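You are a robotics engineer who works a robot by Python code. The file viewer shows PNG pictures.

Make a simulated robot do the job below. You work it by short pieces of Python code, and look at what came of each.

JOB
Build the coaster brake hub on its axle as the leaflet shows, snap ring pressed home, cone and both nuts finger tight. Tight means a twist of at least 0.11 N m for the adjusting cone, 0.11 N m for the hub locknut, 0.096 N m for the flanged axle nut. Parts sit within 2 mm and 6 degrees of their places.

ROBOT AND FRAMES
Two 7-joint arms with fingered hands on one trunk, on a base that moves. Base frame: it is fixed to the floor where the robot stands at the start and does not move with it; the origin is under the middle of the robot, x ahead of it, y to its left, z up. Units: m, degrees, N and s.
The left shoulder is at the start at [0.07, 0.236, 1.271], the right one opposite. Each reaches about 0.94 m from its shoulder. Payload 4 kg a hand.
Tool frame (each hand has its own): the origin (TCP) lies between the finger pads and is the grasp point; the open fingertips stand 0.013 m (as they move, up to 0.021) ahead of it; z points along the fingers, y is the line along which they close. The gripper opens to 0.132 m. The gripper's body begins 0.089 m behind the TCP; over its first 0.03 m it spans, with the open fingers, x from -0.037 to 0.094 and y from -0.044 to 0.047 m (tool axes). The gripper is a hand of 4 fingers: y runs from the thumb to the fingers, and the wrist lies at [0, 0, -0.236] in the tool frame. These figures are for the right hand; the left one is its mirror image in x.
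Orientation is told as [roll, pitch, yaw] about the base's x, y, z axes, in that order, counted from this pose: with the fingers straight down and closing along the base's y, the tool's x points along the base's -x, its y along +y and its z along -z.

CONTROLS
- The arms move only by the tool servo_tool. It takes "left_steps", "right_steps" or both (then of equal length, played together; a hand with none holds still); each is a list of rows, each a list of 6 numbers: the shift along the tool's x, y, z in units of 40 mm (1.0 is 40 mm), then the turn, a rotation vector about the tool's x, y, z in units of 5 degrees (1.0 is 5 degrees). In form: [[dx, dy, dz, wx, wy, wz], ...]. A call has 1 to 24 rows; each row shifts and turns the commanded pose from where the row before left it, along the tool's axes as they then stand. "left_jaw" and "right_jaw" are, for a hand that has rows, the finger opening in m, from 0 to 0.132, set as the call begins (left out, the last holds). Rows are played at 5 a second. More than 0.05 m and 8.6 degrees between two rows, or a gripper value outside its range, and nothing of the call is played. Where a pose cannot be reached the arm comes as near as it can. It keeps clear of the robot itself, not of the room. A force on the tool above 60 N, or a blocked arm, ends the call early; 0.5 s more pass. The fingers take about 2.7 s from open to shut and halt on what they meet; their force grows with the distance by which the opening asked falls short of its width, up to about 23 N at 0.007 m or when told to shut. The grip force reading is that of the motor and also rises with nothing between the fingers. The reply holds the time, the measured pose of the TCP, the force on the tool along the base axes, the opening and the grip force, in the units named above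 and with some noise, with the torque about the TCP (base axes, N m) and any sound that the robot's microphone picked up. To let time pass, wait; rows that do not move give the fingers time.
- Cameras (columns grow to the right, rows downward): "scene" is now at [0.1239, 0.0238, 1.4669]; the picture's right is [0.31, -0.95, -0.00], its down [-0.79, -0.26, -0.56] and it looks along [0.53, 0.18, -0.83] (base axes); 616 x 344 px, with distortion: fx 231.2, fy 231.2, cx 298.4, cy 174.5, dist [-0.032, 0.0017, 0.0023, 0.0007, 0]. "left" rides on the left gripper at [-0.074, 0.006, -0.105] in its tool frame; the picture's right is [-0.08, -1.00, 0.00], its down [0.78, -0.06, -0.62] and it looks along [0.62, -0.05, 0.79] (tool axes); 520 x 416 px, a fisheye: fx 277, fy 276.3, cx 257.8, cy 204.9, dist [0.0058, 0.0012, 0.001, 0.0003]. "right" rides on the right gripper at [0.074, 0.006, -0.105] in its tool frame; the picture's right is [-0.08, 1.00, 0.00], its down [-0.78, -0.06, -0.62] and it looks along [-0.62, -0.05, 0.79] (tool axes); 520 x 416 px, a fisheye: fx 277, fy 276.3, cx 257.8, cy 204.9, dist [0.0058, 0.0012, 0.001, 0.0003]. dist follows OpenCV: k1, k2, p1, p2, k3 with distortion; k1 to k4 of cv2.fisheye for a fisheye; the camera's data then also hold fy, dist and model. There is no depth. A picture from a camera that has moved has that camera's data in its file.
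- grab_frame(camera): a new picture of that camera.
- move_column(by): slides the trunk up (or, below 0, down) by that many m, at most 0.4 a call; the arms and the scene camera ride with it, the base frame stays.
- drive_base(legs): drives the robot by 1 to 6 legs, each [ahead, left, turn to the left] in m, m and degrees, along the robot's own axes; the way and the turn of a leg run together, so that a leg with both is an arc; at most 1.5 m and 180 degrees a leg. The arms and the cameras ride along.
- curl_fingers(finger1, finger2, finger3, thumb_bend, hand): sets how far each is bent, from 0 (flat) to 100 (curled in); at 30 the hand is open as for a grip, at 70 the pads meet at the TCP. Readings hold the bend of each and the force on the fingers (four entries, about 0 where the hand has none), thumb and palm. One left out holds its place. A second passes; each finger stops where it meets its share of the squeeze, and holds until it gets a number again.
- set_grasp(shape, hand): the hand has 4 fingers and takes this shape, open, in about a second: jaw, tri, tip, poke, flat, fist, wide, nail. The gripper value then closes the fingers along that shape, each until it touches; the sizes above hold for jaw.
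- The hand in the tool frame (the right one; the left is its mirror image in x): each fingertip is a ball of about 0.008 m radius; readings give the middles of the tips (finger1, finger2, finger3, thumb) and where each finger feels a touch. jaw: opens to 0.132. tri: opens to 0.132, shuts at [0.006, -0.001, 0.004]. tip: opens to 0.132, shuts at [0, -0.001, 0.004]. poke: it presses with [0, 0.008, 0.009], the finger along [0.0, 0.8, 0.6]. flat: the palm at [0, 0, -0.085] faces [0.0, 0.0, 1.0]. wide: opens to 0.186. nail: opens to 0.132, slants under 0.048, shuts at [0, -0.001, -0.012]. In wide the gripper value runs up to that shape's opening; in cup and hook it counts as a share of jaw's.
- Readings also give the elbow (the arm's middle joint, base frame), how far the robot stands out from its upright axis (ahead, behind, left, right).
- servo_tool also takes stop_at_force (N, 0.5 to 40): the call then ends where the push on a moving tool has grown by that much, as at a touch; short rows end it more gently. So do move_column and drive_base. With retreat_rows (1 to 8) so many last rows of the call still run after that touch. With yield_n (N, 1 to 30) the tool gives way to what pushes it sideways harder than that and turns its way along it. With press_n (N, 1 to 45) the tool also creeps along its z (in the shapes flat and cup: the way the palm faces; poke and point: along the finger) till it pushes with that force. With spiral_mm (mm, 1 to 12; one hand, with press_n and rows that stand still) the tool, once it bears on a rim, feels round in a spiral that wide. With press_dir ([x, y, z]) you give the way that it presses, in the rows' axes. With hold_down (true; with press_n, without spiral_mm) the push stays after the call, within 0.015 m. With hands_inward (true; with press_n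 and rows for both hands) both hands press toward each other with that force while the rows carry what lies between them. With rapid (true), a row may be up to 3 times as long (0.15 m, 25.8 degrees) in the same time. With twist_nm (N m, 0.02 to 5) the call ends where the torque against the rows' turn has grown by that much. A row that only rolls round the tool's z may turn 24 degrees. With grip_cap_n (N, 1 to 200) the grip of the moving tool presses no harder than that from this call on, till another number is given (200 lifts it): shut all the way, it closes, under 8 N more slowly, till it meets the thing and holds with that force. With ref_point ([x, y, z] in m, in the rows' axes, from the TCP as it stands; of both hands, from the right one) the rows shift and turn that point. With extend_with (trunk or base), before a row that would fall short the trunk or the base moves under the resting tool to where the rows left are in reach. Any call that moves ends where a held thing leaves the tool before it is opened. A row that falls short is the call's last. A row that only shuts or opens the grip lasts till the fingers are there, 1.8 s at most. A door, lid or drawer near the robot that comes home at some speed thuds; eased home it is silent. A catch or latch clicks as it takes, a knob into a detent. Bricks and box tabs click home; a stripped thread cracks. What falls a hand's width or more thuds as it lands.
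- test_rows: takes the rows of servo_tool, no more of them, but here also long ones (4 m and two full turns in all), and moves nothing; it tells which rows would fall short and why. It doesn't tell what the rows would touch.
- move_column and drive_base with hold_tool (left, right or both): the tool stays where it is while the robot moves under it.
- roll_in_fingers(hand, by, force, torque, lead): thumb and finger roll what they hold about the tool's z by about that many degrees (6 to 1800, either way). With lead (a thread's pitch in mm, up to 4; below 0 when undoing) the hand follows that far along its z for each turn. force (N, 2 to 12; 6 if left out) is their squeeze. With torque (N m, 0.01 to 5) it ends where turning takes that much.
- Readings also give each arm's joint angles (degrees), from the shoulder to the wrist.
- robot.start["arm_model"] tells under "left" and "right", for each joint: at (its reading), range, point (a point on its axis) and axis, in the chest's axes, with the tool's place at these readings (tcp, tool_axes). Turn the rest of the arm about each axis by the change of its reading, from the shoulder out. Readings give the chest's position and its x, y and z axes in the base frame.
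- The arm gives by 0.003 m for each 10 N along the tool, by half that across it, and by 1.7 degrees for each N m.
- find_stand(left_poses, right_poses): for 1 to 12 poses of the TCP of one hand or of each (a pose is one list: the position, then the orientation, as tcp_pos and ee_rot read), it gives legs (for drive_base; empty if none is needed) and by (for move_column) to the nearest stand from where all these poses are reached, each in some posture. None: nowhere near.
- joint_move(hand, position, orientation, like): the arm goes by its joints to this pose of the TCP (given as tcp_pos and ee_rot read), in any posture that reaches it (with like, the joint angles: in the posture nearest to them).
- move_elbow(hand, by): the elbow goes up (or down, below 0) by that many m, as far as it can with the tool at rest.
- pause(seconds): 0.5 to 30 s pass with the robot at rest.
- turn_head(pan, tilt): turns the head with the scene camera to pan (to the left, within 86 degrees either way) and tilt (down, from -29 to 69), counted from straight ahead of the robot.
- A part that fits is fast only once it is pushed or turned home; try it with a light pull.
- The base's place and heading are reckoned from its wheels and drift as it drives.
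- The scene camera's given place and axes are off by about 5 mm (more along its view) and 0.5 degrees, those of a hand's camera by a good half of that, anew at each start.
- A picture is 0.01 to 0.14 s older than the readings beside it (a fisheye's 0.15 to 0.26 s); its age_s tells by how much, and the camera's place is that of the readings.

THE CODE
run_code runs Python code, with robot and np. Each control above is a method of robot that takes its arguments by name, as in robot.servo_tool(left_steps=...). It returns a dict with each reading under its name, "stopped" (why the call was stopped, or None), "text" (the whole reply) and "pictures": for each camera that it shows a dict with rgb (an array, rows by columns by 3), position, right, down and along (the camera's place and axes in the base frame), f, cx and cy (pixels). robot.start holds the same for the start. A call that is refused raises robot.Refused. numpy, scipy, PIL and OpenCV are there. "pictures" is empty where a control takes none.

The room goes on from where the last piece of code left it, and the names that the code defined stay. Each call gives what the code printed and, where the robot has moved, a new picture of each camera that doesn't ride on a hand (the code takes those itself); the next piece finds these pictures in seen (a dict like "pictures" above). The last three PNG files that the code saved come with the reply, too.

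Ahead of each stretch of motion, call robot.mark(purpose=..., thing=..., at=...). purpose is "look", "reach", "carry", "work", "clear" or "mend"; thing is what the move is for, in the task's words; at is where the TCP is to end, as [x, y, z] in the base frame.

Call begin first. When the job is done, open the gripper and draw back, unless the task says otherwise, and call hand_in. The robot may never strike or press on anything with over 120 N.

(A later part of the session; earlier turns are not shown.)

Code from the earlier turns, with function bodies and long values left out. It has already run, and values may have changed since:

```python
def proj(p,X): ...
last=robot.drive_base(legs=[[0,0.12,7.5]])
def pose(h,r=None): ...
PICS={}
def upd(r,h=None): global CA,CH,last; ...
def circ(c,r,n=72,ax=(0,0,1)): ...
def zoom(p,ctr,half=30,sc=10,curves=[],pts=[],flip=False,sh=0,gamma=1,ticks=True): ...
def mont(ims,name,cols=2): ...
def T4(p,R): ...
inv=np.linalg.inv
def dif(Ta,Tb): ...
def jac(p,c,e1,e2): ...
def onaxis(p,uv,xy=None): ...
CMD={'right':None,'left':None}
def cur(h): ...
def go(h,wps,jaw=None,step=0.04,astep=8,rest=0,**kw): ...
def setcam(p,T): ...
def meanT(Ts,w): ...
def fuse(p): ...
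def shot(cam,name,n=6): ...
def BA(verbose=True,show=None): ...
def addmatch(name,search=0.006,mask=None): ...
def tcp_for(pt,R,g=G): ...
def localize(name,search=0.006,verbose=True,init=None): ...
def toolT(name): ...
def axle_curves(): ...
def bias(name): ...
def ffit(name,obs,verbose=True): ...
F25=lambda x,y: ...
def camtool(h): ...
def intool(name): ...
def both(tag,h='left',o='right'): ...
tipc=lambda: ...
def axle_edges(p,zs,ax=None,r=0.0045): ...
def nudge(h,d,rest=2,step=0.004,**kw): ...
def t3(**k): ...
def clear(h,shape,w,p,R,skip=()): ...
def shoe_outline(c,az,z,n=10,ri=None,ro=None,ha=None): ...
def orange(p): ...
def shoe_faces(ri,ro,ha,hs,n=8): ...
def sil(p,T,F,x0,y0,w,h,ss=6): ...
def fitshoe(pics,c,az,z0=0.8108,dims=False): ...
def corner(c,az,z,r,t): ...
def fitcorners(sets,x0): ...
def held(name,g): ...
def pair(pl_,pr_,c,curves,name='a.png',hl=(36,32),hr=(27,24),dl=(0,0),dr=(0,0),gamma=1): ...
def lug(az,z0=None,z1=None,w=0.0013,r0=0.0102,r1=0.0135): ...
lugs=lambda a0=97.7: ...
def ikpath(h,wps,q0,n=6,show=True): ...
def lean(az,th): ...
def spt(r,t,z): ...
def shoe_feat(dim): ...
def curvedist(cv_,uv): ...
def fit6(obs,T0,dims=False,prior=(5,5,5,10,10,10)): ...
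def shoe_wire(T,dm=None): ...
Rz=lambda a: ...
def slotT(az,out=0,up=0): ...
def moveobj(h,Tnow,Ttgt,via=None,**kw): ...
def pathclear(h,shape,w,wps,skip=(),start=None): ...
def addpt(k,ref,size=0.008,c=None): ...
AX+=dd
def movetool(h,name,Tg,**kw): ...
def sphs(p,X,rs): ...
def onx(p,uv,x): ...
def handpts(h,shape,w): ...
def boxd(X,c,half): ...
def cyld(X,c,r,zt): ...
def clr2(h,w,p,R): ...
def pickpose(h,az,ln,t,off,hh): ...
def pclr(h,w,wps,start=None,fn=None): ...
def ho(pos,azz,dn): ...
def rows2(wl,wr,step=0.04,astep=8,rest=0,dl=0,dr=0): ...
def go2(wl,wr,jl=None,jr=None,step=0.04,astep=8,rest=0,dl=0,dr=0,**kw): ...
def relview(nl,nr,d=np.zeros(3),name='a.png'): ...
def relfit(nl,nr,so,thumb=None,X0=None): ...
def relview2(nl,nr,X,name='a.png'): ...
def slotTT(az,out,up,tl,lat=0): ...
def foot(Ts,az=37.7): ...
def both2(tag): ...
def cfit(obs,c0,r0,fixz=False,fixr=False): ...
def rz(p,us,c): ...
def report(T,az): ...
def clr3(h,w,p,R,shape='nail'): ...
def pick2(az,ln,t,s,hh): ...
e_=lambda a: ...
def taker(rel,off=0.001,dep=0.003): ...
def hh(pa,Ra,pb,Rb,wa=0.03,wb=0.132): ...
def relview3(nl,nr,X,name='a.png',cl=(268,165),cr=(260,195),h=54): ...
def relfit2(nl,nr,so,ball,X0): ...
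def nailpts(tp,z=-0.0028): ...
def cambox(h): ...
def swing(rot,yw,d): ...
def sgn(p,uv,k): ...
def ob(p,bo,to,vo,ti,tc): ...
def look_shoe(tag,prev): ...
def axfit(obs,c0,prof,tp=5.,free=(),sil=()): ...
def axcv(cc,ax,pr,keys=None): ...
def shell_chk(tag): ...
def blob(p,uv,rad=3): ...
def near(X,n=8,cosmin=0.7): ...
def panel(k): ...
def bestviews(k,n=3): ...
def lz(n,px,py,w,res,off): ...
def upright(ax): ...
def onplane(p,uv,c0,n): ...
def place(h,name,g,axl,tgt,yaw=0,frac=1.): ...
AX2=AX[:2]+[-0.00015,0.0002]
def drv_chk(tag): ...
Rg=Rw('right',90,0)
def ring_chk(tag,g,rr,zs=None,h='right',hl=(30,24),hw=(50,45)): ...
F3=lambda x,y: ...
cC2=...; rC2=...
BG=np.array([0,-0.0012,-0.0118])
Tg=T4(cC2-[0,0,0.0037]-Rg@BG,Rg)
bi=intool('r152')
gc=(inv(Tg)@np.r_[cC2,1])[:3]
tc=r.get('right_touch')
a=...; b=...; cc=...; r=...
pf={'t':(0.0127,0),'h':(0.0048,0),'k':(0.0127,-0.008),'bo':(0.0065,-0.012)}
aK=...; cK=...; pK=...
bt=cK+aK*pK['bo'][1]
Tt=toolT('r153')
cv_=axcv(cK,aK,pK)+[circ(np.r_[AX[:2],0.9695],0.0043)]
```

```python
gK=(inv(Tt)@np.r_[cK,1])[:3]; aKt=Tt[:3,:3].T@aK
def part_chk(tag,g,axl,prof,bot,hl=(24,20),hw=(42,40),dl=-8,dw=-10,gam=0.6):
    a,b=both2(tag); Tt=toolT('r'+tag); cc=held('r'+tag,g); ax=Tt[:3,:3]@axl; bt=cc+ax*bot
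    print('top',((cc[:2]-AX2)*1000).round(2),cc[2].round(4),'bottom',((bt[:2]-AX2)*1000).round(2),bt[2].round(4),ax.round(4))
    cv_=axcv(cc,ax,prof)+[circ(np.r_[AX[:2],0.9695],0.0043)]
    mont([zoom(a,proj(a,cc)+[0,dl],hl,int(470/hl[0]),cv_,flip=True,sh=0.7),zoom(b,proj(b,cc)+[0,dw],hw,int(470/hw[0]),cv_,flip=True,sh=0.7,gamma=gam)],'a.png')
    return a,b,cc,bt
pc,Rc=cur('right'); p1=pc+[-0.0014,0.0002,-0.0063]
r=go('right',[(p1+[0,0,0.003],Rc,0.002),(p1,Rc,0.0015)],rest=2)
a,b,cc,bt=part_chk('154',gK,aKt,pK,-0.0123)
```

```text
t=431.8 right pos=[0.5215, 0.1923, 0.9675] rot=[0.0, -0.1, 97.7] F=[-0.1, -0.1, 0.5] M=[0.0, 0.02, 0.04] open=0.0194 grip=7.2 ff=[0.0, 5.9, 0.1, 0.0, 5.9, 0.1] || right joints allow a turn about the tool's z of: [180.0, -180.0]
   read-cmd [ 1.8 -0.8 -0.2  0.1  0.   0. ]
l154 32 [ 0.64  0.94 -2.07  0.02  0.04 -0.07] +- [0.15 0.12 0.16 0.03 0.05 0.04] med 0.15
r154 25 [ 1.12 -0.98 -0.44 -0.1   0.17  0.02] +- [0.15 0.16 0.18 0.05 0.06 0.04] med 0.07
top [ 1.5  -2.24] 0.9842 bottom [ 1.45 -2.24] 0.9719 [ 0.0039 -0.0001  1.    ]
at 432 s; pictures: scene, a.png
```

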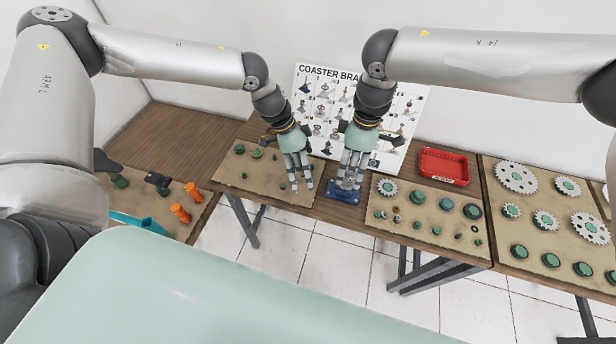

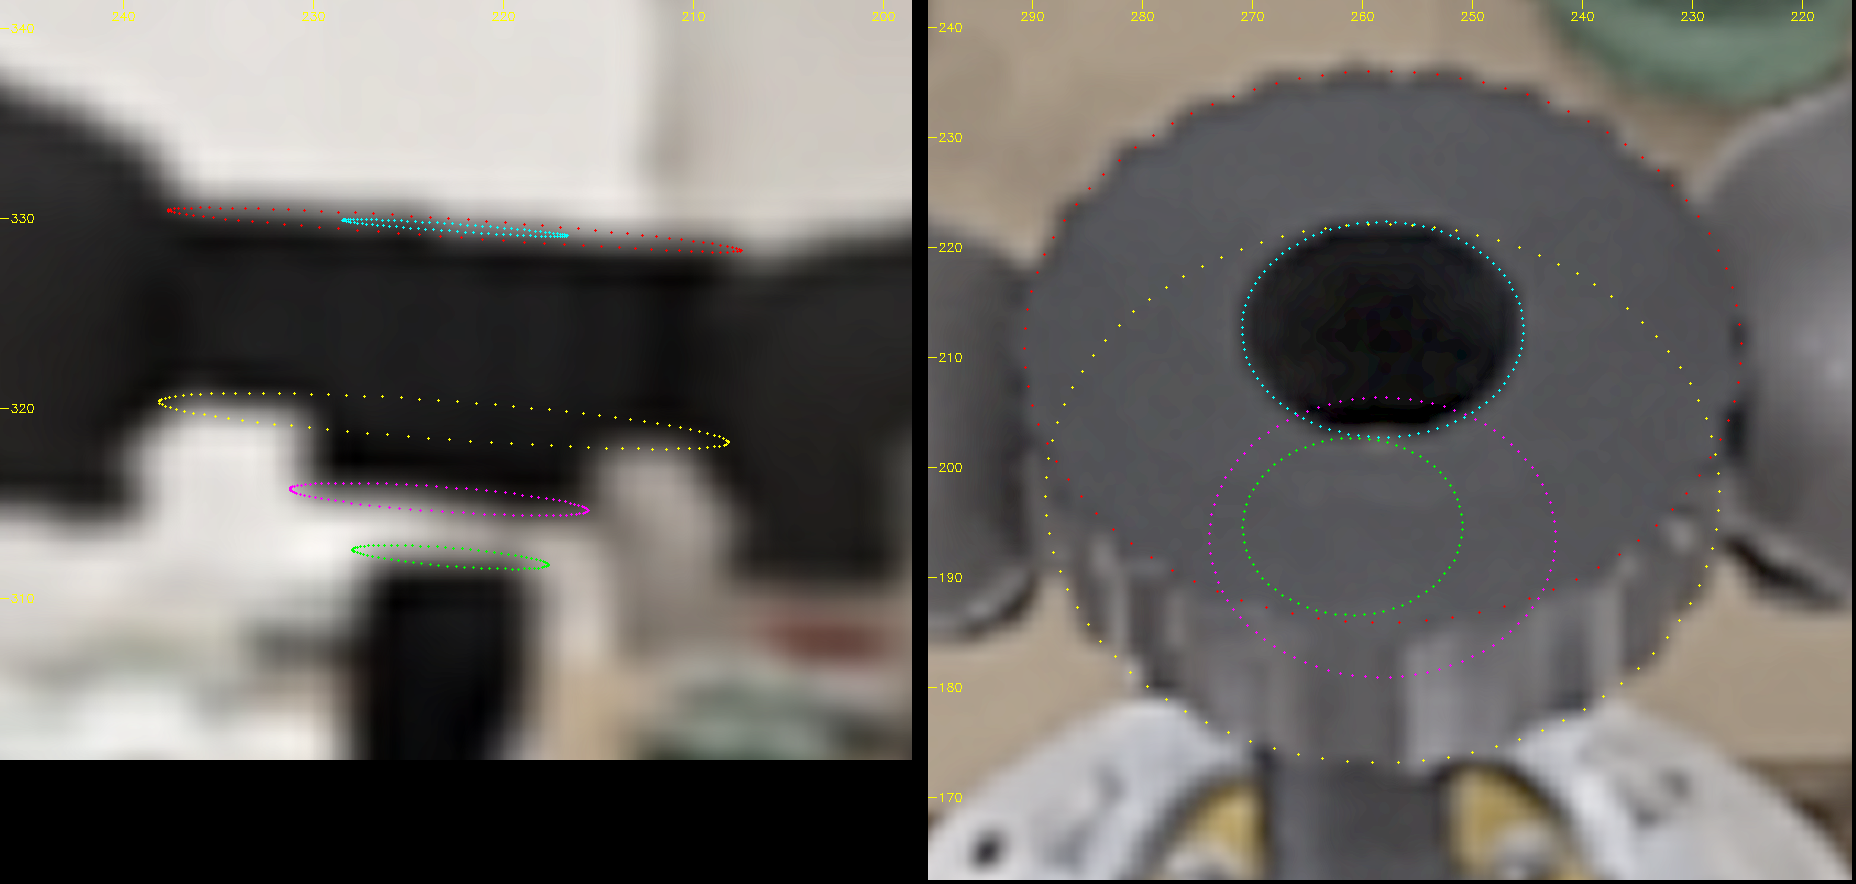

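```python
pc,Rc=cur('right'); p1=pc+[-0.0011,0.0015,-0.0006]
r=go('right',[(p1,Rc,0.0007)],rest=2)
a,b,cc,bt=part_chk('155',gK,aKt,pK,-0.0123)
```

```text
t=432.9 right pos=[0.5204, 0.1931, 0.967] rot=[0.0, -0.1, 97.7] F=[-0.8, 0.1, -0.9] M=[-0.04, -0.01, -0.02] open=0.0194 grip=7.0 ff=[0.0, 6.0, 0.0, 0.1, 6.0, 0.0] || right joints allow a turn about the tool's z of: [180.0, -180.0]
   read-cmd [ 1.8 -1.5 -0.1  0.1  0.   0. ]
l155 32 [ 0.61  1.   -2.05  0.02  0.03 -0.07] +- [0.15 0.12 0.17 0.03 0.05 0.04] med 0.15
r155 26 [ 0.86 -0.8  -0.39 -0.12  0.16  0.03] +- [0.15 0.17 0.19 0.05 0.06 0.04] med 0.07
top [ 0.12 -0.77] 0.9835 bottom [ 0.07 -0.77] 0.9712 [0.0041 0.0001 1.    ]
at 433 s; pictures: scene, a.png
```

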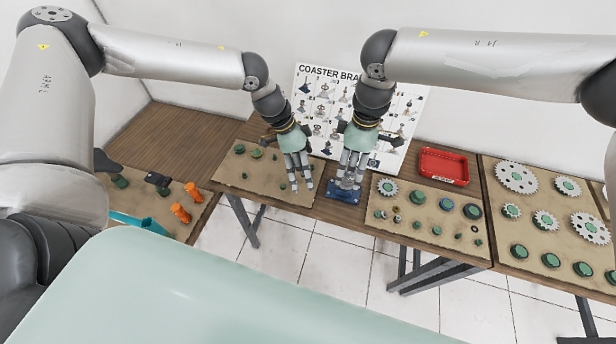

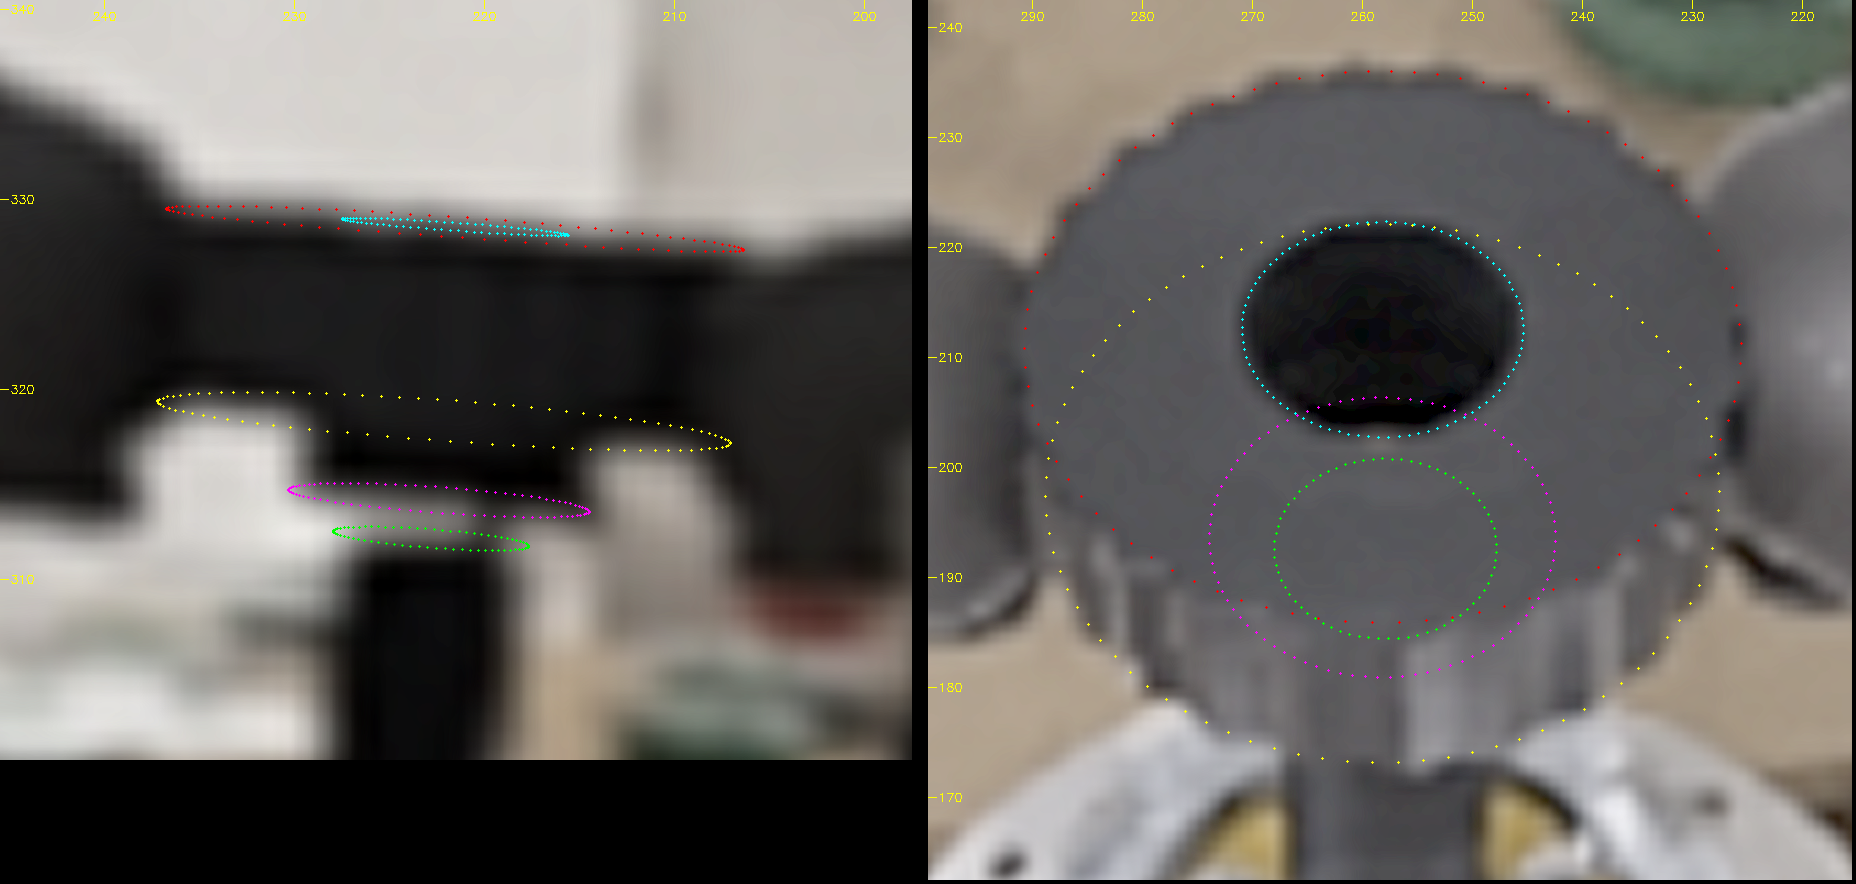

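```python
pc,Rc=cur('right'); p1=pc+[0,0.0007,0]
r=go('right',[(p1+[0,0,-0.001],Rc,0.0007),(p1+[0,0,-0.009],Rc,0.001),(p1+[0,0,-0.043],Rc,0.0025)],rest=0,stop_at_force=3)
print(r.get('right_touch'))
a,b,cc,bt=part_chk('156',gK,aKt,pK,-0.0123)
```

```text
t=438.1 right pos=[0.5189, 0.1937, 0.9305] rot=[0.0, 0.0, 97.7] F=[0.7, 2.2, -0.6] M=[-0.02, 0.0, 0.0] open=0.0199 grip=6.7 ff=[0.0, 6.2, 0.1, 0.0, 10.2, 0.0] STOPPED: stopped in row 23 (right hand): the force on the tool changed by as much as was asked; the commanded pose now lies on the row's line, as far along as the tool got || right joints allow a turn about the tool's z of: [180.0, -180.0] | stopped in row 23 (right hand): the force on the tool changed by as much as was asked; the commanded pose now lies on the row's line, as far along as the tool got
[None, [0.001, 0.0106, -0.0117], None, [0.0006, -0.0153, -0.0112]]
l156 33 [ 0.58  1.08 -1.88  0.03  0.11 -0.06] +- [0.15 0.12 0.15 0.03 0.04 0.04] med 0.18
r156 18 [ 0.35  1.17  0.07 -0.09  0.11  0.03] +- [0.16 0.21 0.29 0.06 0.1  0.06] med 0.10
top [-0.53  0.88] 0.9474 bottom [-0.57  0.87] 0.9351 [0.0032 0.0003 1.    ]
at 438 s; pictures: scene, a.png
```

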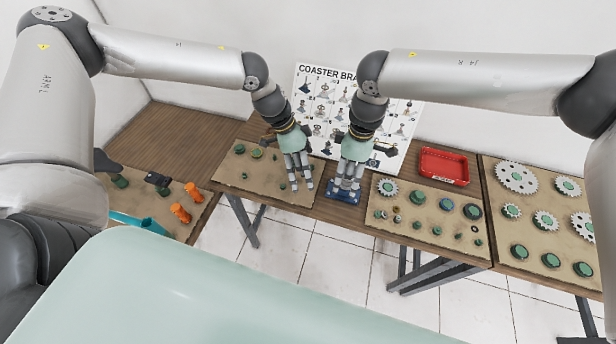

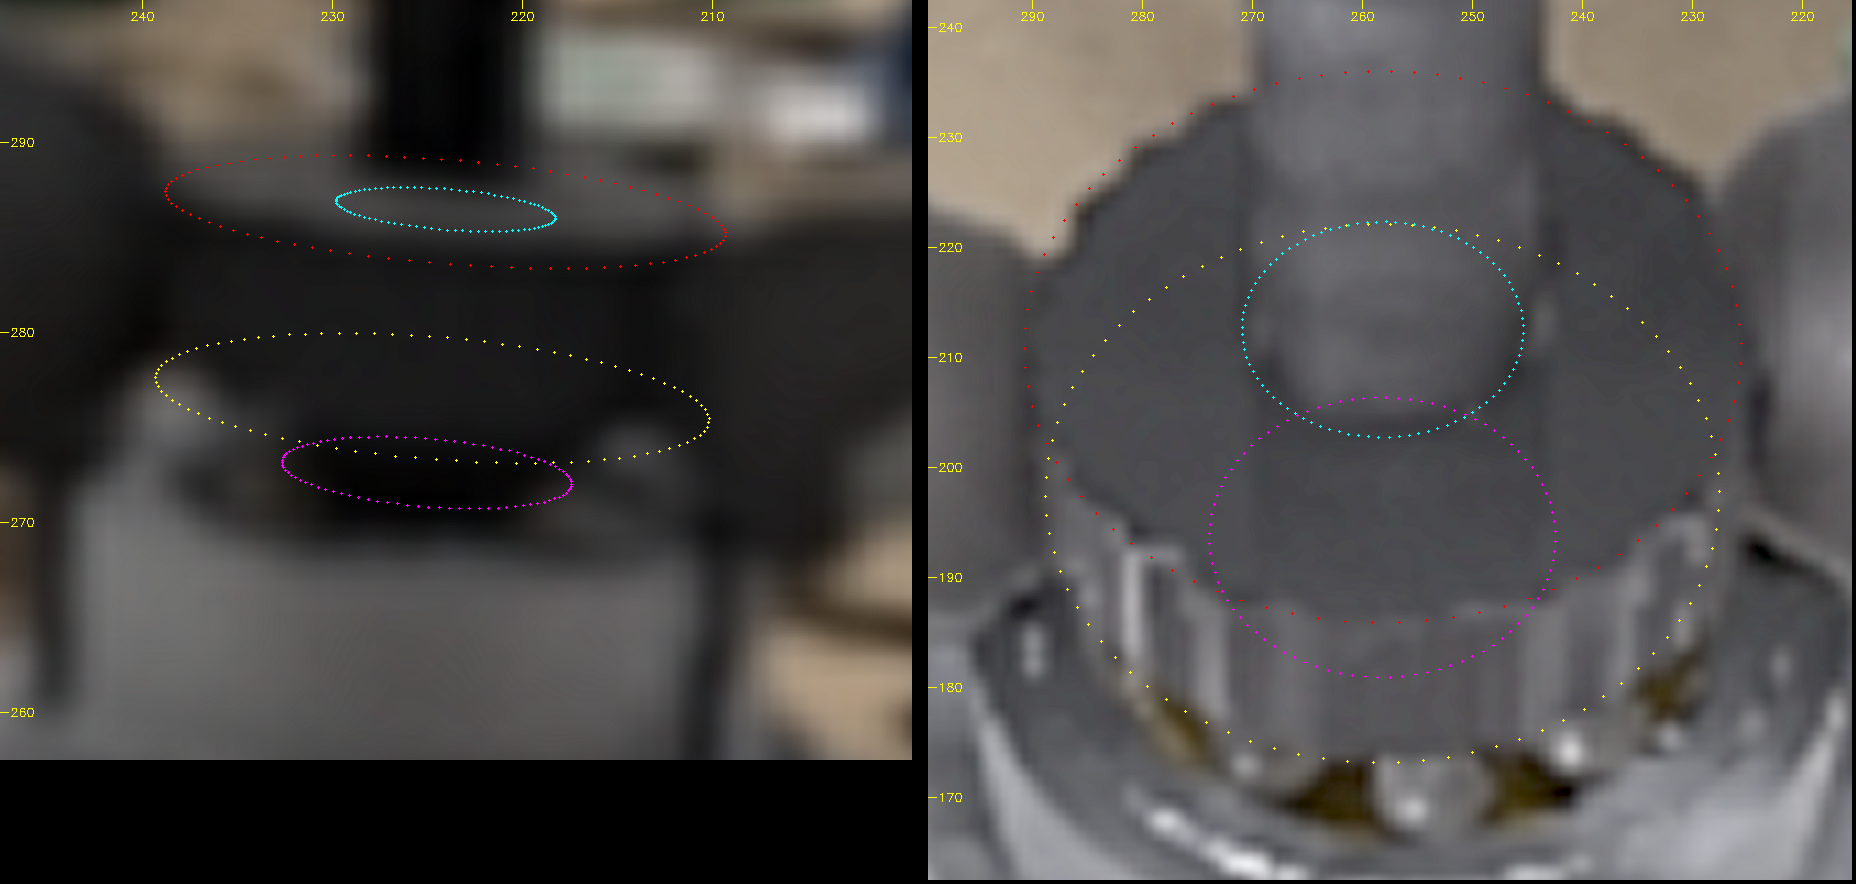

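```python
pc,Rc=cur('right')
robot.mark(purpose='work',thing='adjusting cone',at=[float(v) for v in pc+[0,0,0.002]])
r=go('right',[(pc+[0,0,0.0005],Rc,0.0005)],jaw=0.03,rest=2)
a,b=both2('157'); Tt=toolT('r157'); print(Tt[:3,3],held('r157',BG))
cc=np.r_[AX2,0.9474]
cv_=axcv(cc,[0,0,1],pK,('t','k'))+[circ(np.r_[AX2,0.9345],0.0173)]
mont([zoom(a,proj(a,cc)+[0,-8],(26,20),18,cv_,flip=True,sh=0.7,gamma=0.6),zoom(b,proj(b,cc)+[0,-10],(46,40),10,cv_,flip=True,sh=0.7,gamma=0.6)],'a.png')
```

```text
t=440.2 right pos=[0.5198, 0.1963, 0.9312] rot=[0.0, -0.1, 97.7] F=[-0.3, 0.3, 1.0] M=[-0.04, 0.03, -0.02] open=0.0311 grip=0.1 ff=[0.1, 0.1, 0.0, 0.1, 0.2, 0.0] || right joints allow a turn about the tool's z of: [180.0, -180.0]
   read-cmd [0.9 2.6 0.2 0.1 0.  0. ]
l157 33 [ 0.55  0.97 -1.85  0.02  0.07 -0.08] +- [0.16 0.12 0.16 0.03 0.04 0.04] med 0.14
r157 20 [ 0.27  0.76  0.44 -0.11  0.15 -0.01] +- [0.13 0.16 0.19 0.05 0.07 0.04] med 0.12
[0.5196 0.1952 0.9315] [0.5209 0.1954 0.9433]
at 440 s; pictures: scene, a.png
```

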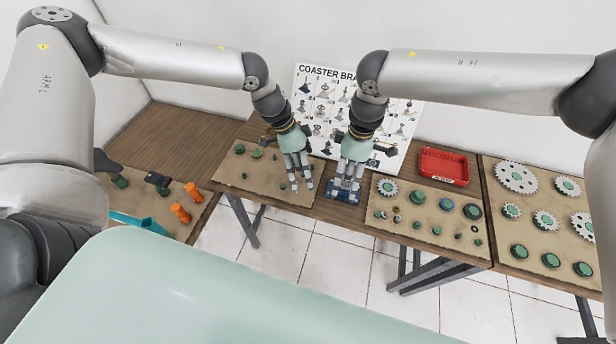

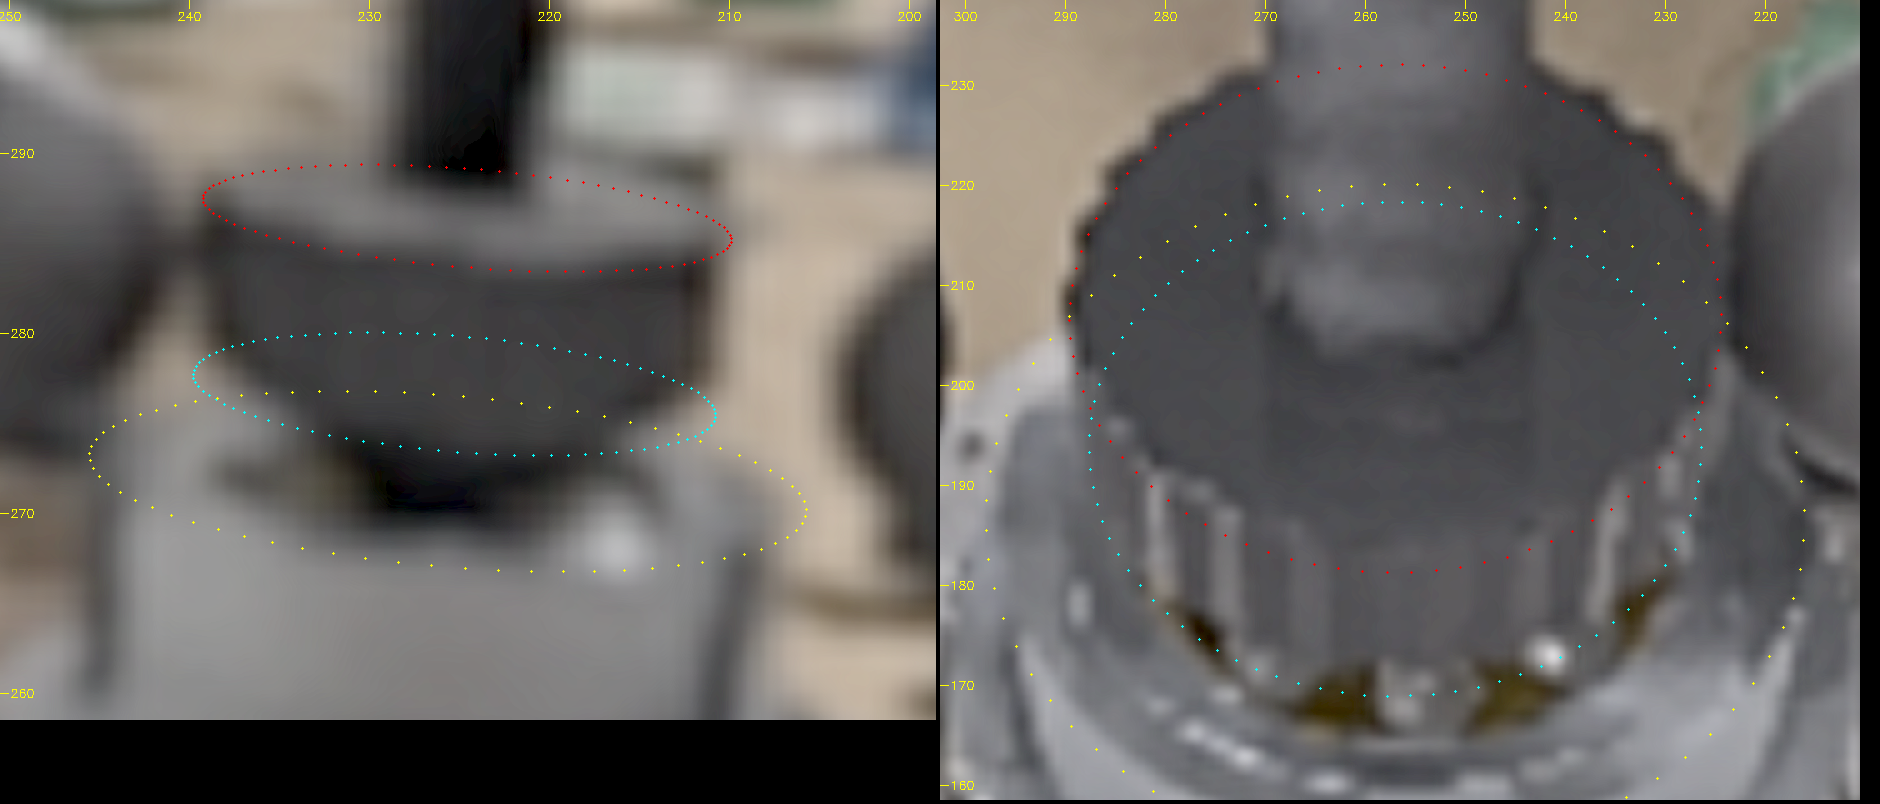

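```python
pc,Rc=cur('right')
r=go('right',[(pc+[0.0007,-0.0008,0.0015],Rc,0.001)],rest=1)
r=upd(robot.roll_in_fingers(hand='right',by=720,force=6,torque=0.15,lead=0.05),'right'); CMD['right']=None
print(r['text'][:900])
a,b=both2('158'); Tt=toolT('r158'); print(Tt[:3,3],held('r158',BG))
mont([zoom(a,proj(a,cc)+[0,-8],(26,20),18,cv_,flip=True,sh=0.7,gamma=0.6),zoom(b,proj(b,cc)+[0,-10],(46,40),10,cv_,flip=True,sh=0.7,gamma=0.6)],'a.png')
```

```text
t=441.1 right pos=[0.5205, 0.1941, 0.9334] rot=[0.0, -0.1, 97.7] F=[1.1, 0.3, -1.2] M=[-0.03, -0.02, 0.0] open=0.0307 grip=0.0 ff=[0.0, 0.0, 0.0, 0.0, 0.0, 0.1] || right joints allow a turn about the tool's z of: [180.0, -180.0]
   read-cmd [0.9 1.2 0.9 0.1 0.  0. ]
t=491.8 right pos=[0.5228, 0.1932, 0.9307] rot=[-0.3, -0.4, 97.1] F=[-0.1, 0.5, 0.0] M=[0.0, 0.02, -0.02] open=0.0296 grip=0.0 ff=[0.1, 0.0, 0.0, 0.1, 0.0, 0.0] || fingers rolled: 720.0 | strokes: 6
t: 491.8
left_tcp_pos: [0.5, 0.3162, 0.9244]
left_ee_rot: [0.0, 23.7, 109.5]
left_force: [-0.1, 0.1, -0.8]
left_mean force: [0.11, 0.07, -0.17]
left_moment: [-0.02, 0.01, 0.01]
left_opening: 0.0735
left_grasp_force: 0.1
left_shape: tip
left_bend: [1.0, 48.0, 1.0, 48.0]
left_finger forces: [0.1, 0.0, 0.1, 0.1, 0.1, 0.0]
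left_fingertips: [[-0.0234, 0.1023, -0.0122], [-0.0001, 0.0449, 0.0051], [0.0233, 0.1013, -0.0117], [-0.001, -0.0464, 0.0033]]
left_joint angles: [102.6, 44.4, -118.0, 108.4, -46.0, 8.6, -13.5]
left_elbow: [0.2623, 0.62, 1.3133]
right_tcp_pos: [0.5228, 0.1932, 0.9307]
right_ee_rot: [-0.3, -0.4, 97.1]
right_force: [-0.1, 0.5, 0.0]
right_mean force: [-0.62, -0.17, -0.08]
right_moment: [0.0, 0.02, -0.02]
right_opening: 0.0296
right_grasp_force: 0.0
right_shape: nail
right_bend: [1.0, 66.0, 0.0, 50.0]
right_finger forces: [0.1, 0.0, 0.0, 0.1, 0.0, 0.0]
right_fingertips: [[0.02
l158 32 [ 0.62  0.93 -1.97  0.02  0.04 -0.07] +- [0.16 0.12 0.17 0.03 0.05 0.04] med 0.13
r158 21 [-0.95 -0.14  0.25 -0.11  0.2   0.02] +- [0.14 0.17 0.23 0.05 0.08 0.05] med 0.12
[0.5224 0.1929 0.9315] [0.5235 0.193  0.9433]
at 492 s; pictures: scene, a.png
```

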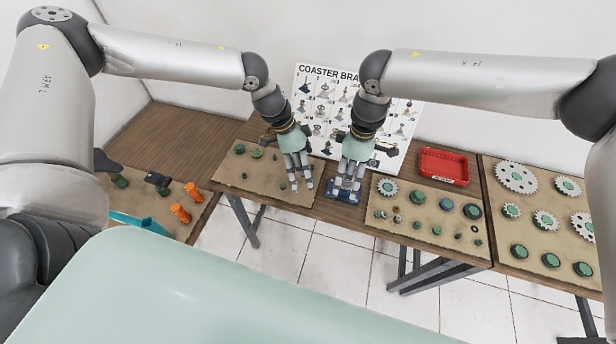

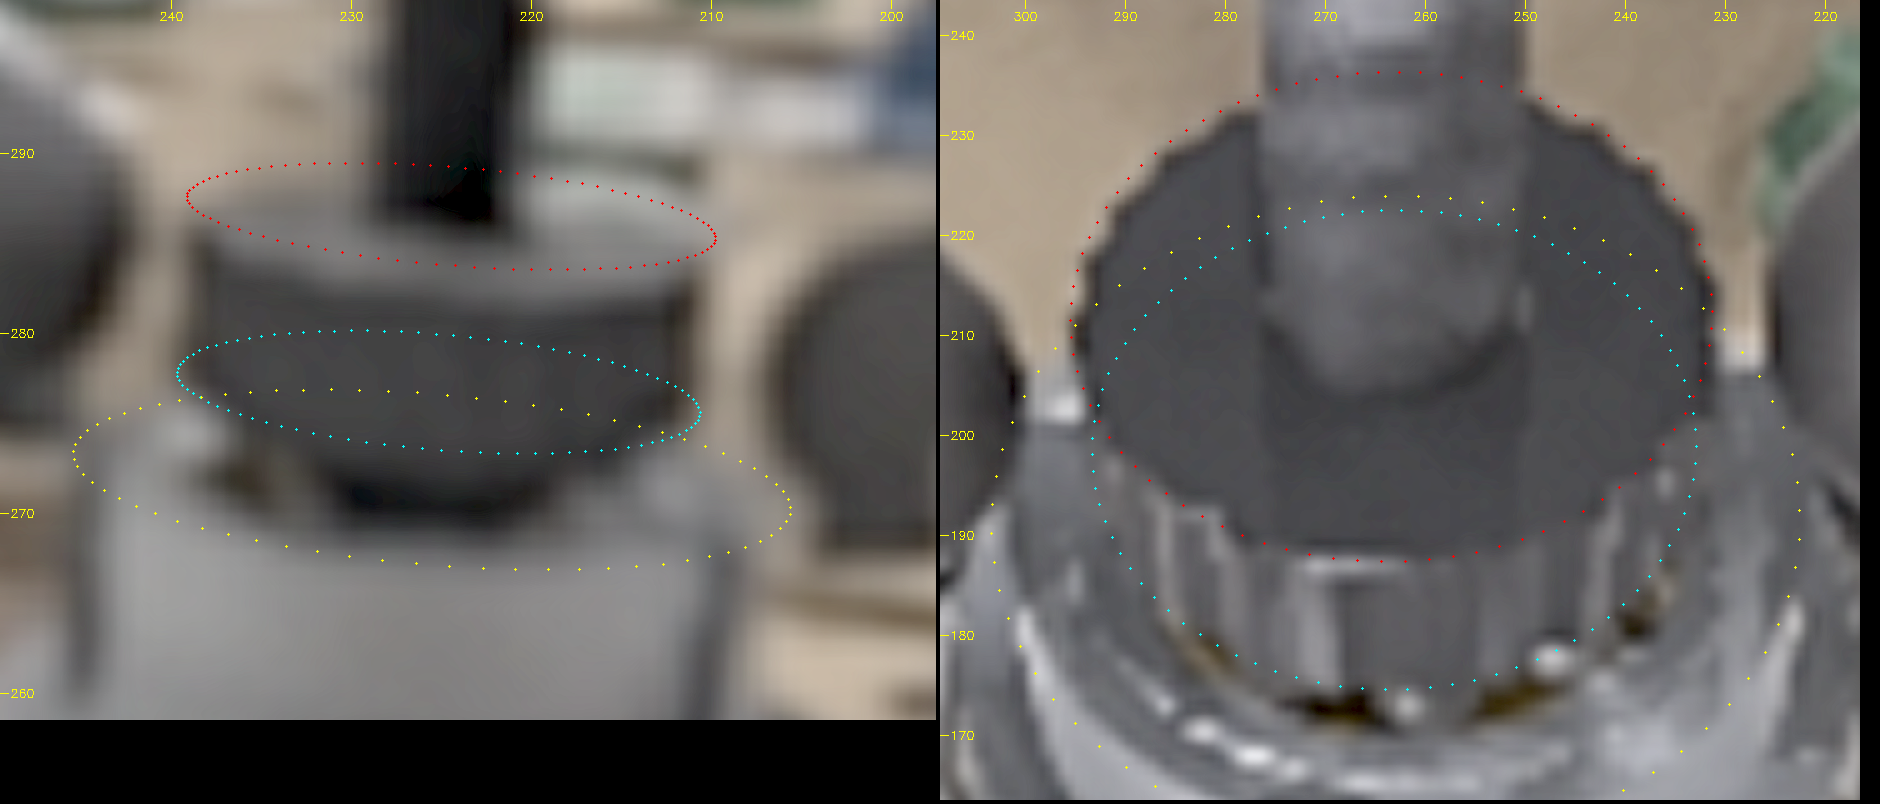

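```python
a,b=both2('159')
def slotcv(angs,z0=0.9345,r=0.0173,w=10):
    o=[]
    for an in angs:
        for s in (-w,w):
            o+= [np.r_[AX2+r*e_(an+s)[:2],z] for z in np.linspace(z0-0.011,z0,12)]
    return np.array(o)
c0=np.r_[AX2,0.94]
cv_=[circ(np.r_[AX2,0.946],0.01255),circ(np.r_[AX2,0.9345],0.0173),slotcv([277.7,37.7,157.7])]
mont([zoom(a,proj(a,c0),(30,24),15,cv_,flip=True,sh=0.7),zoom(b,proj(b,c0),(56,45),8,cv_,flip=True,sh=0.7,gamma=.7),zoom(a,proj(a,c0),(30,24),15,flip=True,sh=0.7),zoom(b,proj(b,c0),(56,45),8,flip=True,sh=0.7,gamma=.7)],'a.png')
```

```text
l159 32 [ 0.62  0.94 -1.97  0.02  0.05 -0.07] +- [0.16 0.12 0.17 0.03 0.05 0.04] med 0.13
r159 21 [-0.96 -0.14  0.25 -0.11  0.2   0.02] +- [0.14 0.17 0.23 0.05 0.08 0.05] med 0.12
at 492 s; pictures: a.png
```

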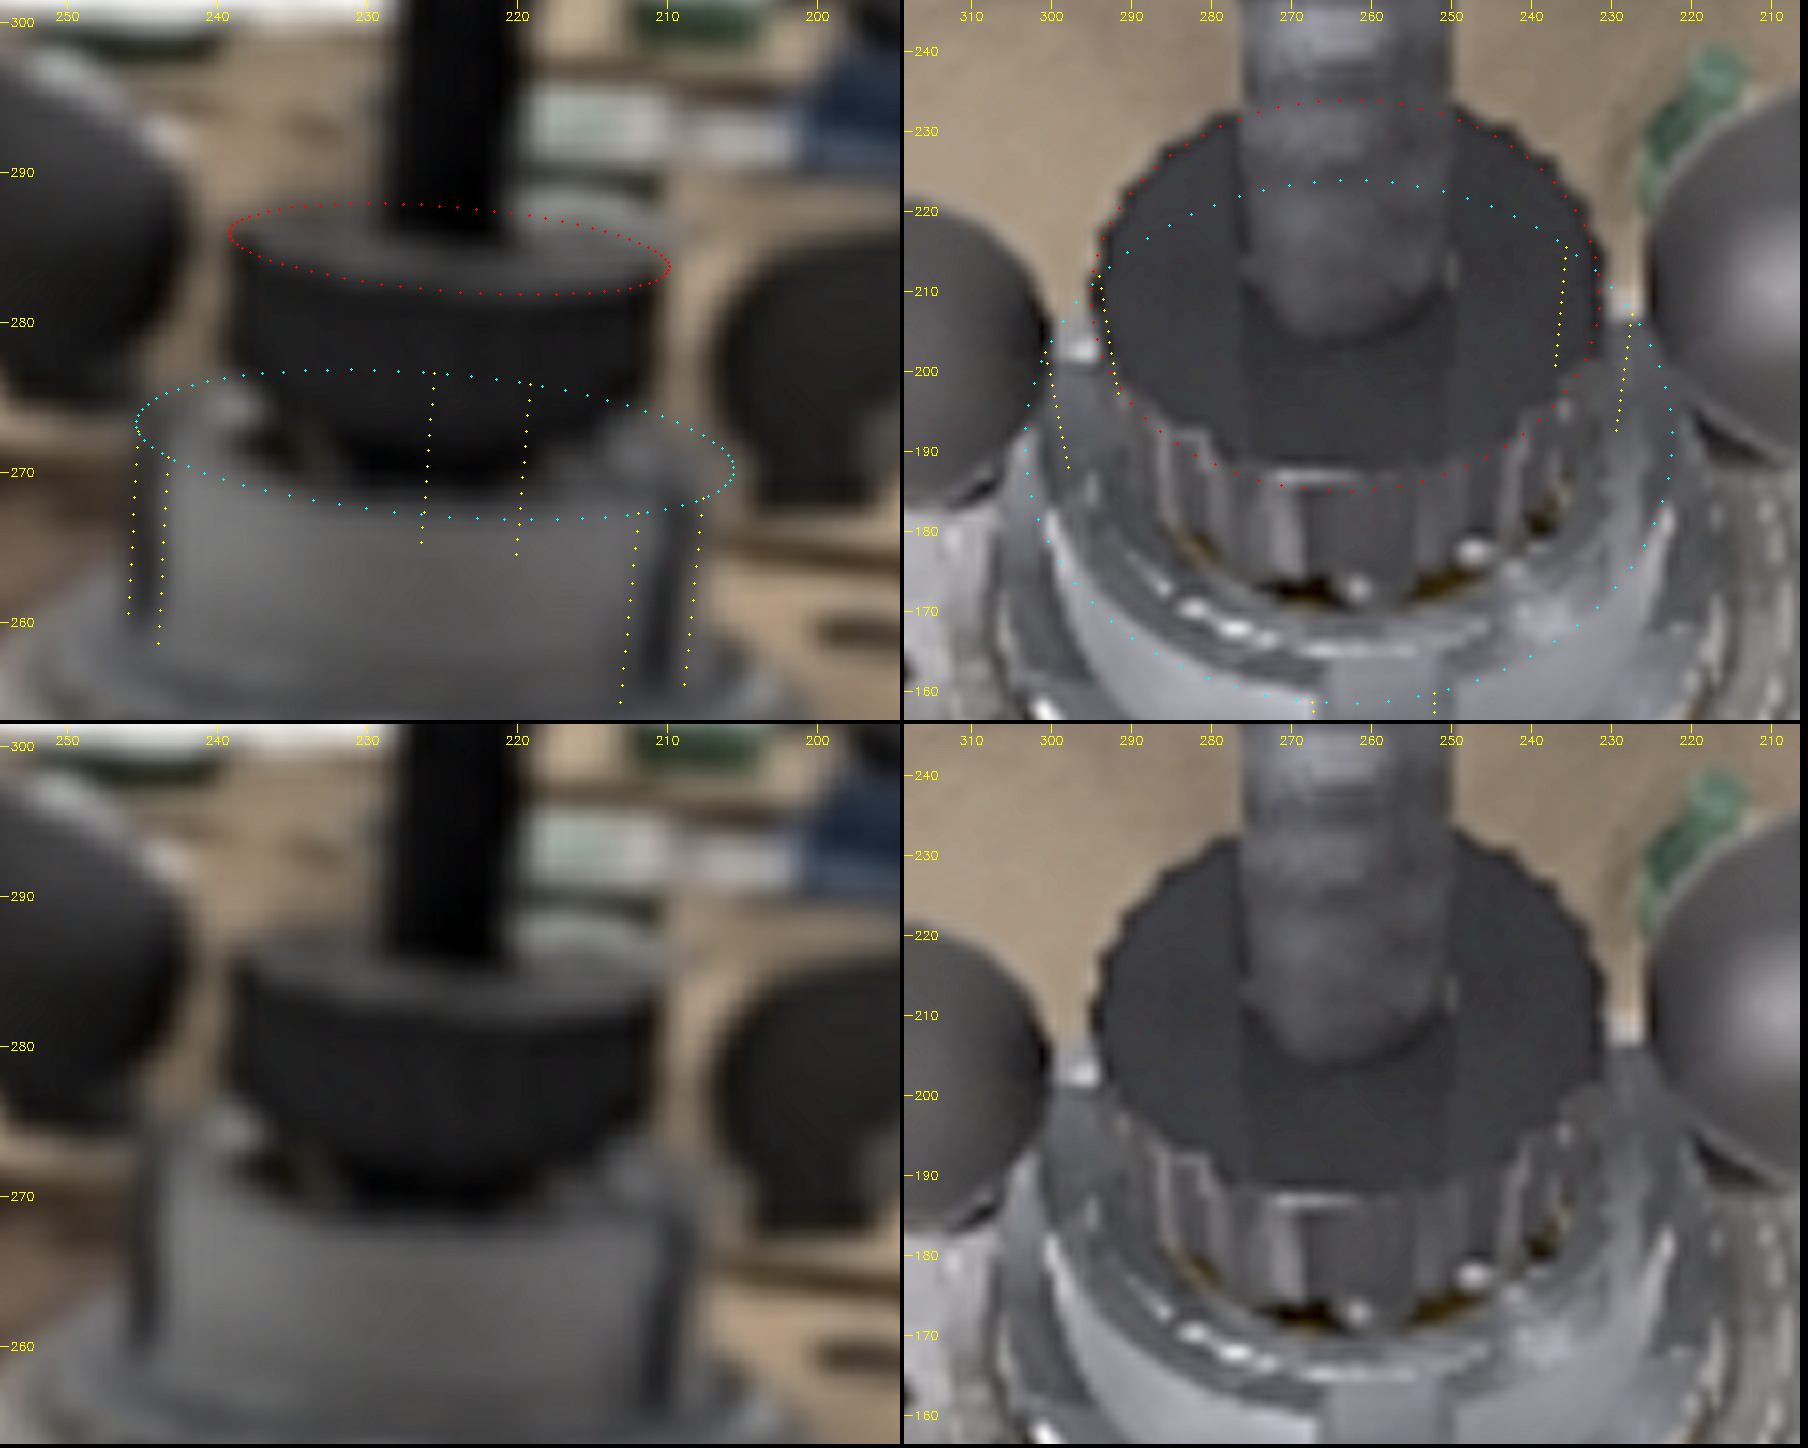

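```python
robot.mark(purpose='work',thing='adjusting cone',at=[0.5224,0.1929,0.9325])
p0,R0=pose('right')
r=go('right',[(p0+[0,0,0.0016],R0,0.004)],rest=1)
r=upd(robot.roll_in_fingers(hand='right',by=1260,force=7,torque=0.15),'right'); CMD['right']=None
print(r['stopped']); print(r['text'][-300:])
a,b=both2('160')
cv_=[circ(np.r_[AX2,0.943],0.01255),circ(np.r_[AX2,0.9345],0.0173),slotcv([277.7,37.7,157.7])]
mont([zoom(a,proj(a,c0),(30,24),15,cv_,flip=True,sh=0.7),zoom(b,proj(b,c0)+[0,-10],(56,45),8,cv_,flip=True,sh=0.7,gamma=.7)],'a.png')
```

```text
t=494.9 right pos=[0.5216, 0.1927, 0.9336] rot=[0.0, 0.0, -0.3] F=[-0.2, 0.6, 0.4] M=[0.0, -0.02, 0.0] open=0.0294 grip=0.0 ff=[0.0, 0.0, 0.0, 0.1, 0.0, 0.1] || right joints allow a turn about the tool's z of: [90.0, -280.0]
   read-cmd [-1.2 -0.5  1.3 -0.  -0.  -0.3]
t=564.9 right pos=[0.5217, 0.1937, 0.9326] rot=[0.0, -0.4, 40.6] F=[-0.2, -0.5, 0.1] M=[0.01, -0.04, 0.02] open=0.0297 grip=0.0 ff=[0.0, 0.0, 0.1, 0.0, 0.0, 0.1] || fingers rolled: 859.0 | strokes: 7
None
down, up): [-0.75, 0.19]
robot x, y, heading: [-0.0037, 0.1164, 7.8]
stands out: [0.603, 0.288, 0.54, 0.325]
chest position: [-0.0029, 0.1232, 1.2716]
chest axes: [[0.9911, 0.133, -0.0041], [-0.133, 0.9911, -0.001], [0.0039, 0.0015, 1.0]]
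head pan, tilt: [18.2, 55.6]
fingers rolled: 859.0
strokes: 7
no features
no features
at 565 s; pictures: scene, a.png
```

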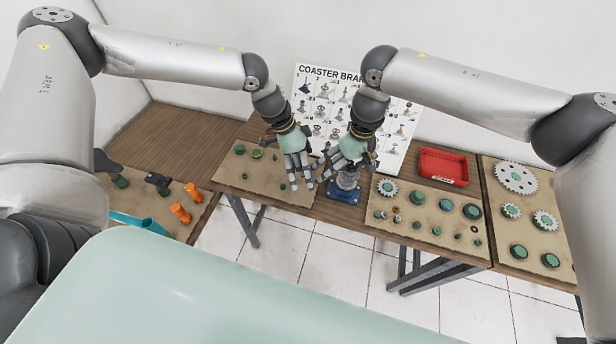

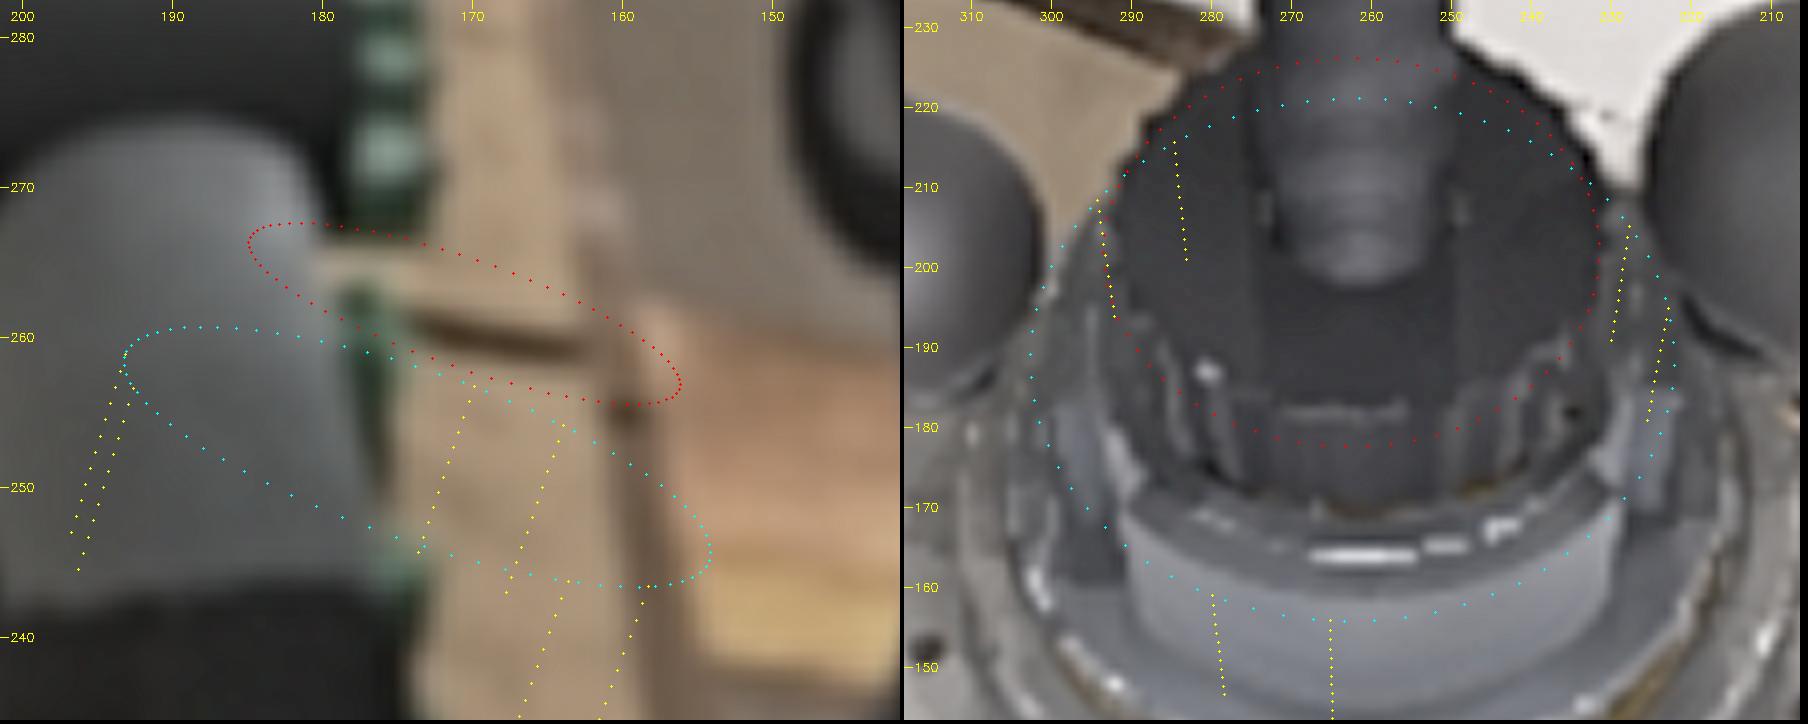

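```python
print(last['text'])
mont([np.ascontiguousarray(PICS[n]['rgb'][::-1,::-1]) for n in ('l159','l160','r159','r160')],'a.png')
print(PICS['l159']['position'],PICS['l160']['position'],PICS['l159']['along'],PICS['l160']['along'])
```

```text
t: 564.9
left_tcp_pos: [0.4999, 0.3162, 0.9244]
left_ee_rot: [0.0, 23.7, 109.5]
left_force: [-0.1, 0.1, 0.8]
left_mean force: [-0.02, -0.16, 0.13]
left_moment: [0.0, -0.02, 0.02]
left_opening: 0.0735
left_grasp_force: 0.0
left_shape: tip
left_bend: [1.0, 48.0, 1.0, 48.0]
left_finger forces: [0.0, 0.1, 0.1, 0.0, 0.0, 0.0]
left_fingertips: [[-0.0234, 0.1023, -0.0122], [-0.0001, 0.0449, 0.0051], [0.0233, 0.1013, -0.0117], [-0.001, -0.0464, 0.0033]]
left_joint angles: [102.4, 44.4, -118.0, 108.3, -45.9, 8.5, -13.6]
left_elbow: [0.2623, 0.62, 1.3133]
right_tcp_pos: [0.5217, 0.1937, 0.9326]
right_ee_rot: [0.0, -0.4, 40.6]
right_force: [-0.2, -0.5, 0.1]
right_mean force: [0.17, -0.18, 0.25]
right_moment: [0.01, -0.04, 0.02]
right_opening: 0.0297
right_grasp_force: 0.0
right_shape: nail
right_bend: [1.0, 66.0, 2.0, 50.0]
right_finger forces: [0.0, 0.0, 0.1, 0.0, 0.0, 0.1]
right_fingertips: [[0.0227, 0.1028, -0.0122], [0.0003, 0.0228, -0.0114], [-0.0227, 0.1019, -0.0123], [0.0001, -0.0248, -0.0129]]
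right_joint angles: [91.3, 9.1, -96.1, 83.1, -83.9, 1.5, 41.2]
right_elbow: [0.4415, -0.0814, 1.2751]
trunk travel left (down, up): [-0.75, 0.19]
robot x, y, heading: [-0.0037, 0.1164, 7.8]
stands out: [0.603, 0.288, 0.54, 0.325]
chest position: [-0.0029, 0.1232, 1.2716]
chest axes: [[0.9911, 0.133, -0.0041], [-0.133, 0.9911, -0.001], [0.0039, 0.0015, 1.0]]
head pan, tilt: [18.2, 55.6]
fingers rolled: 859.0
strokes: 7
[0.4574 0.4172 0.9919] [0.4327 0.3999 0.9956] [ 0.3411 -0.8134 -0.4711] [ 0.5468 -0.6705 -0.5014]
at 565 s; pictures: a.png
```

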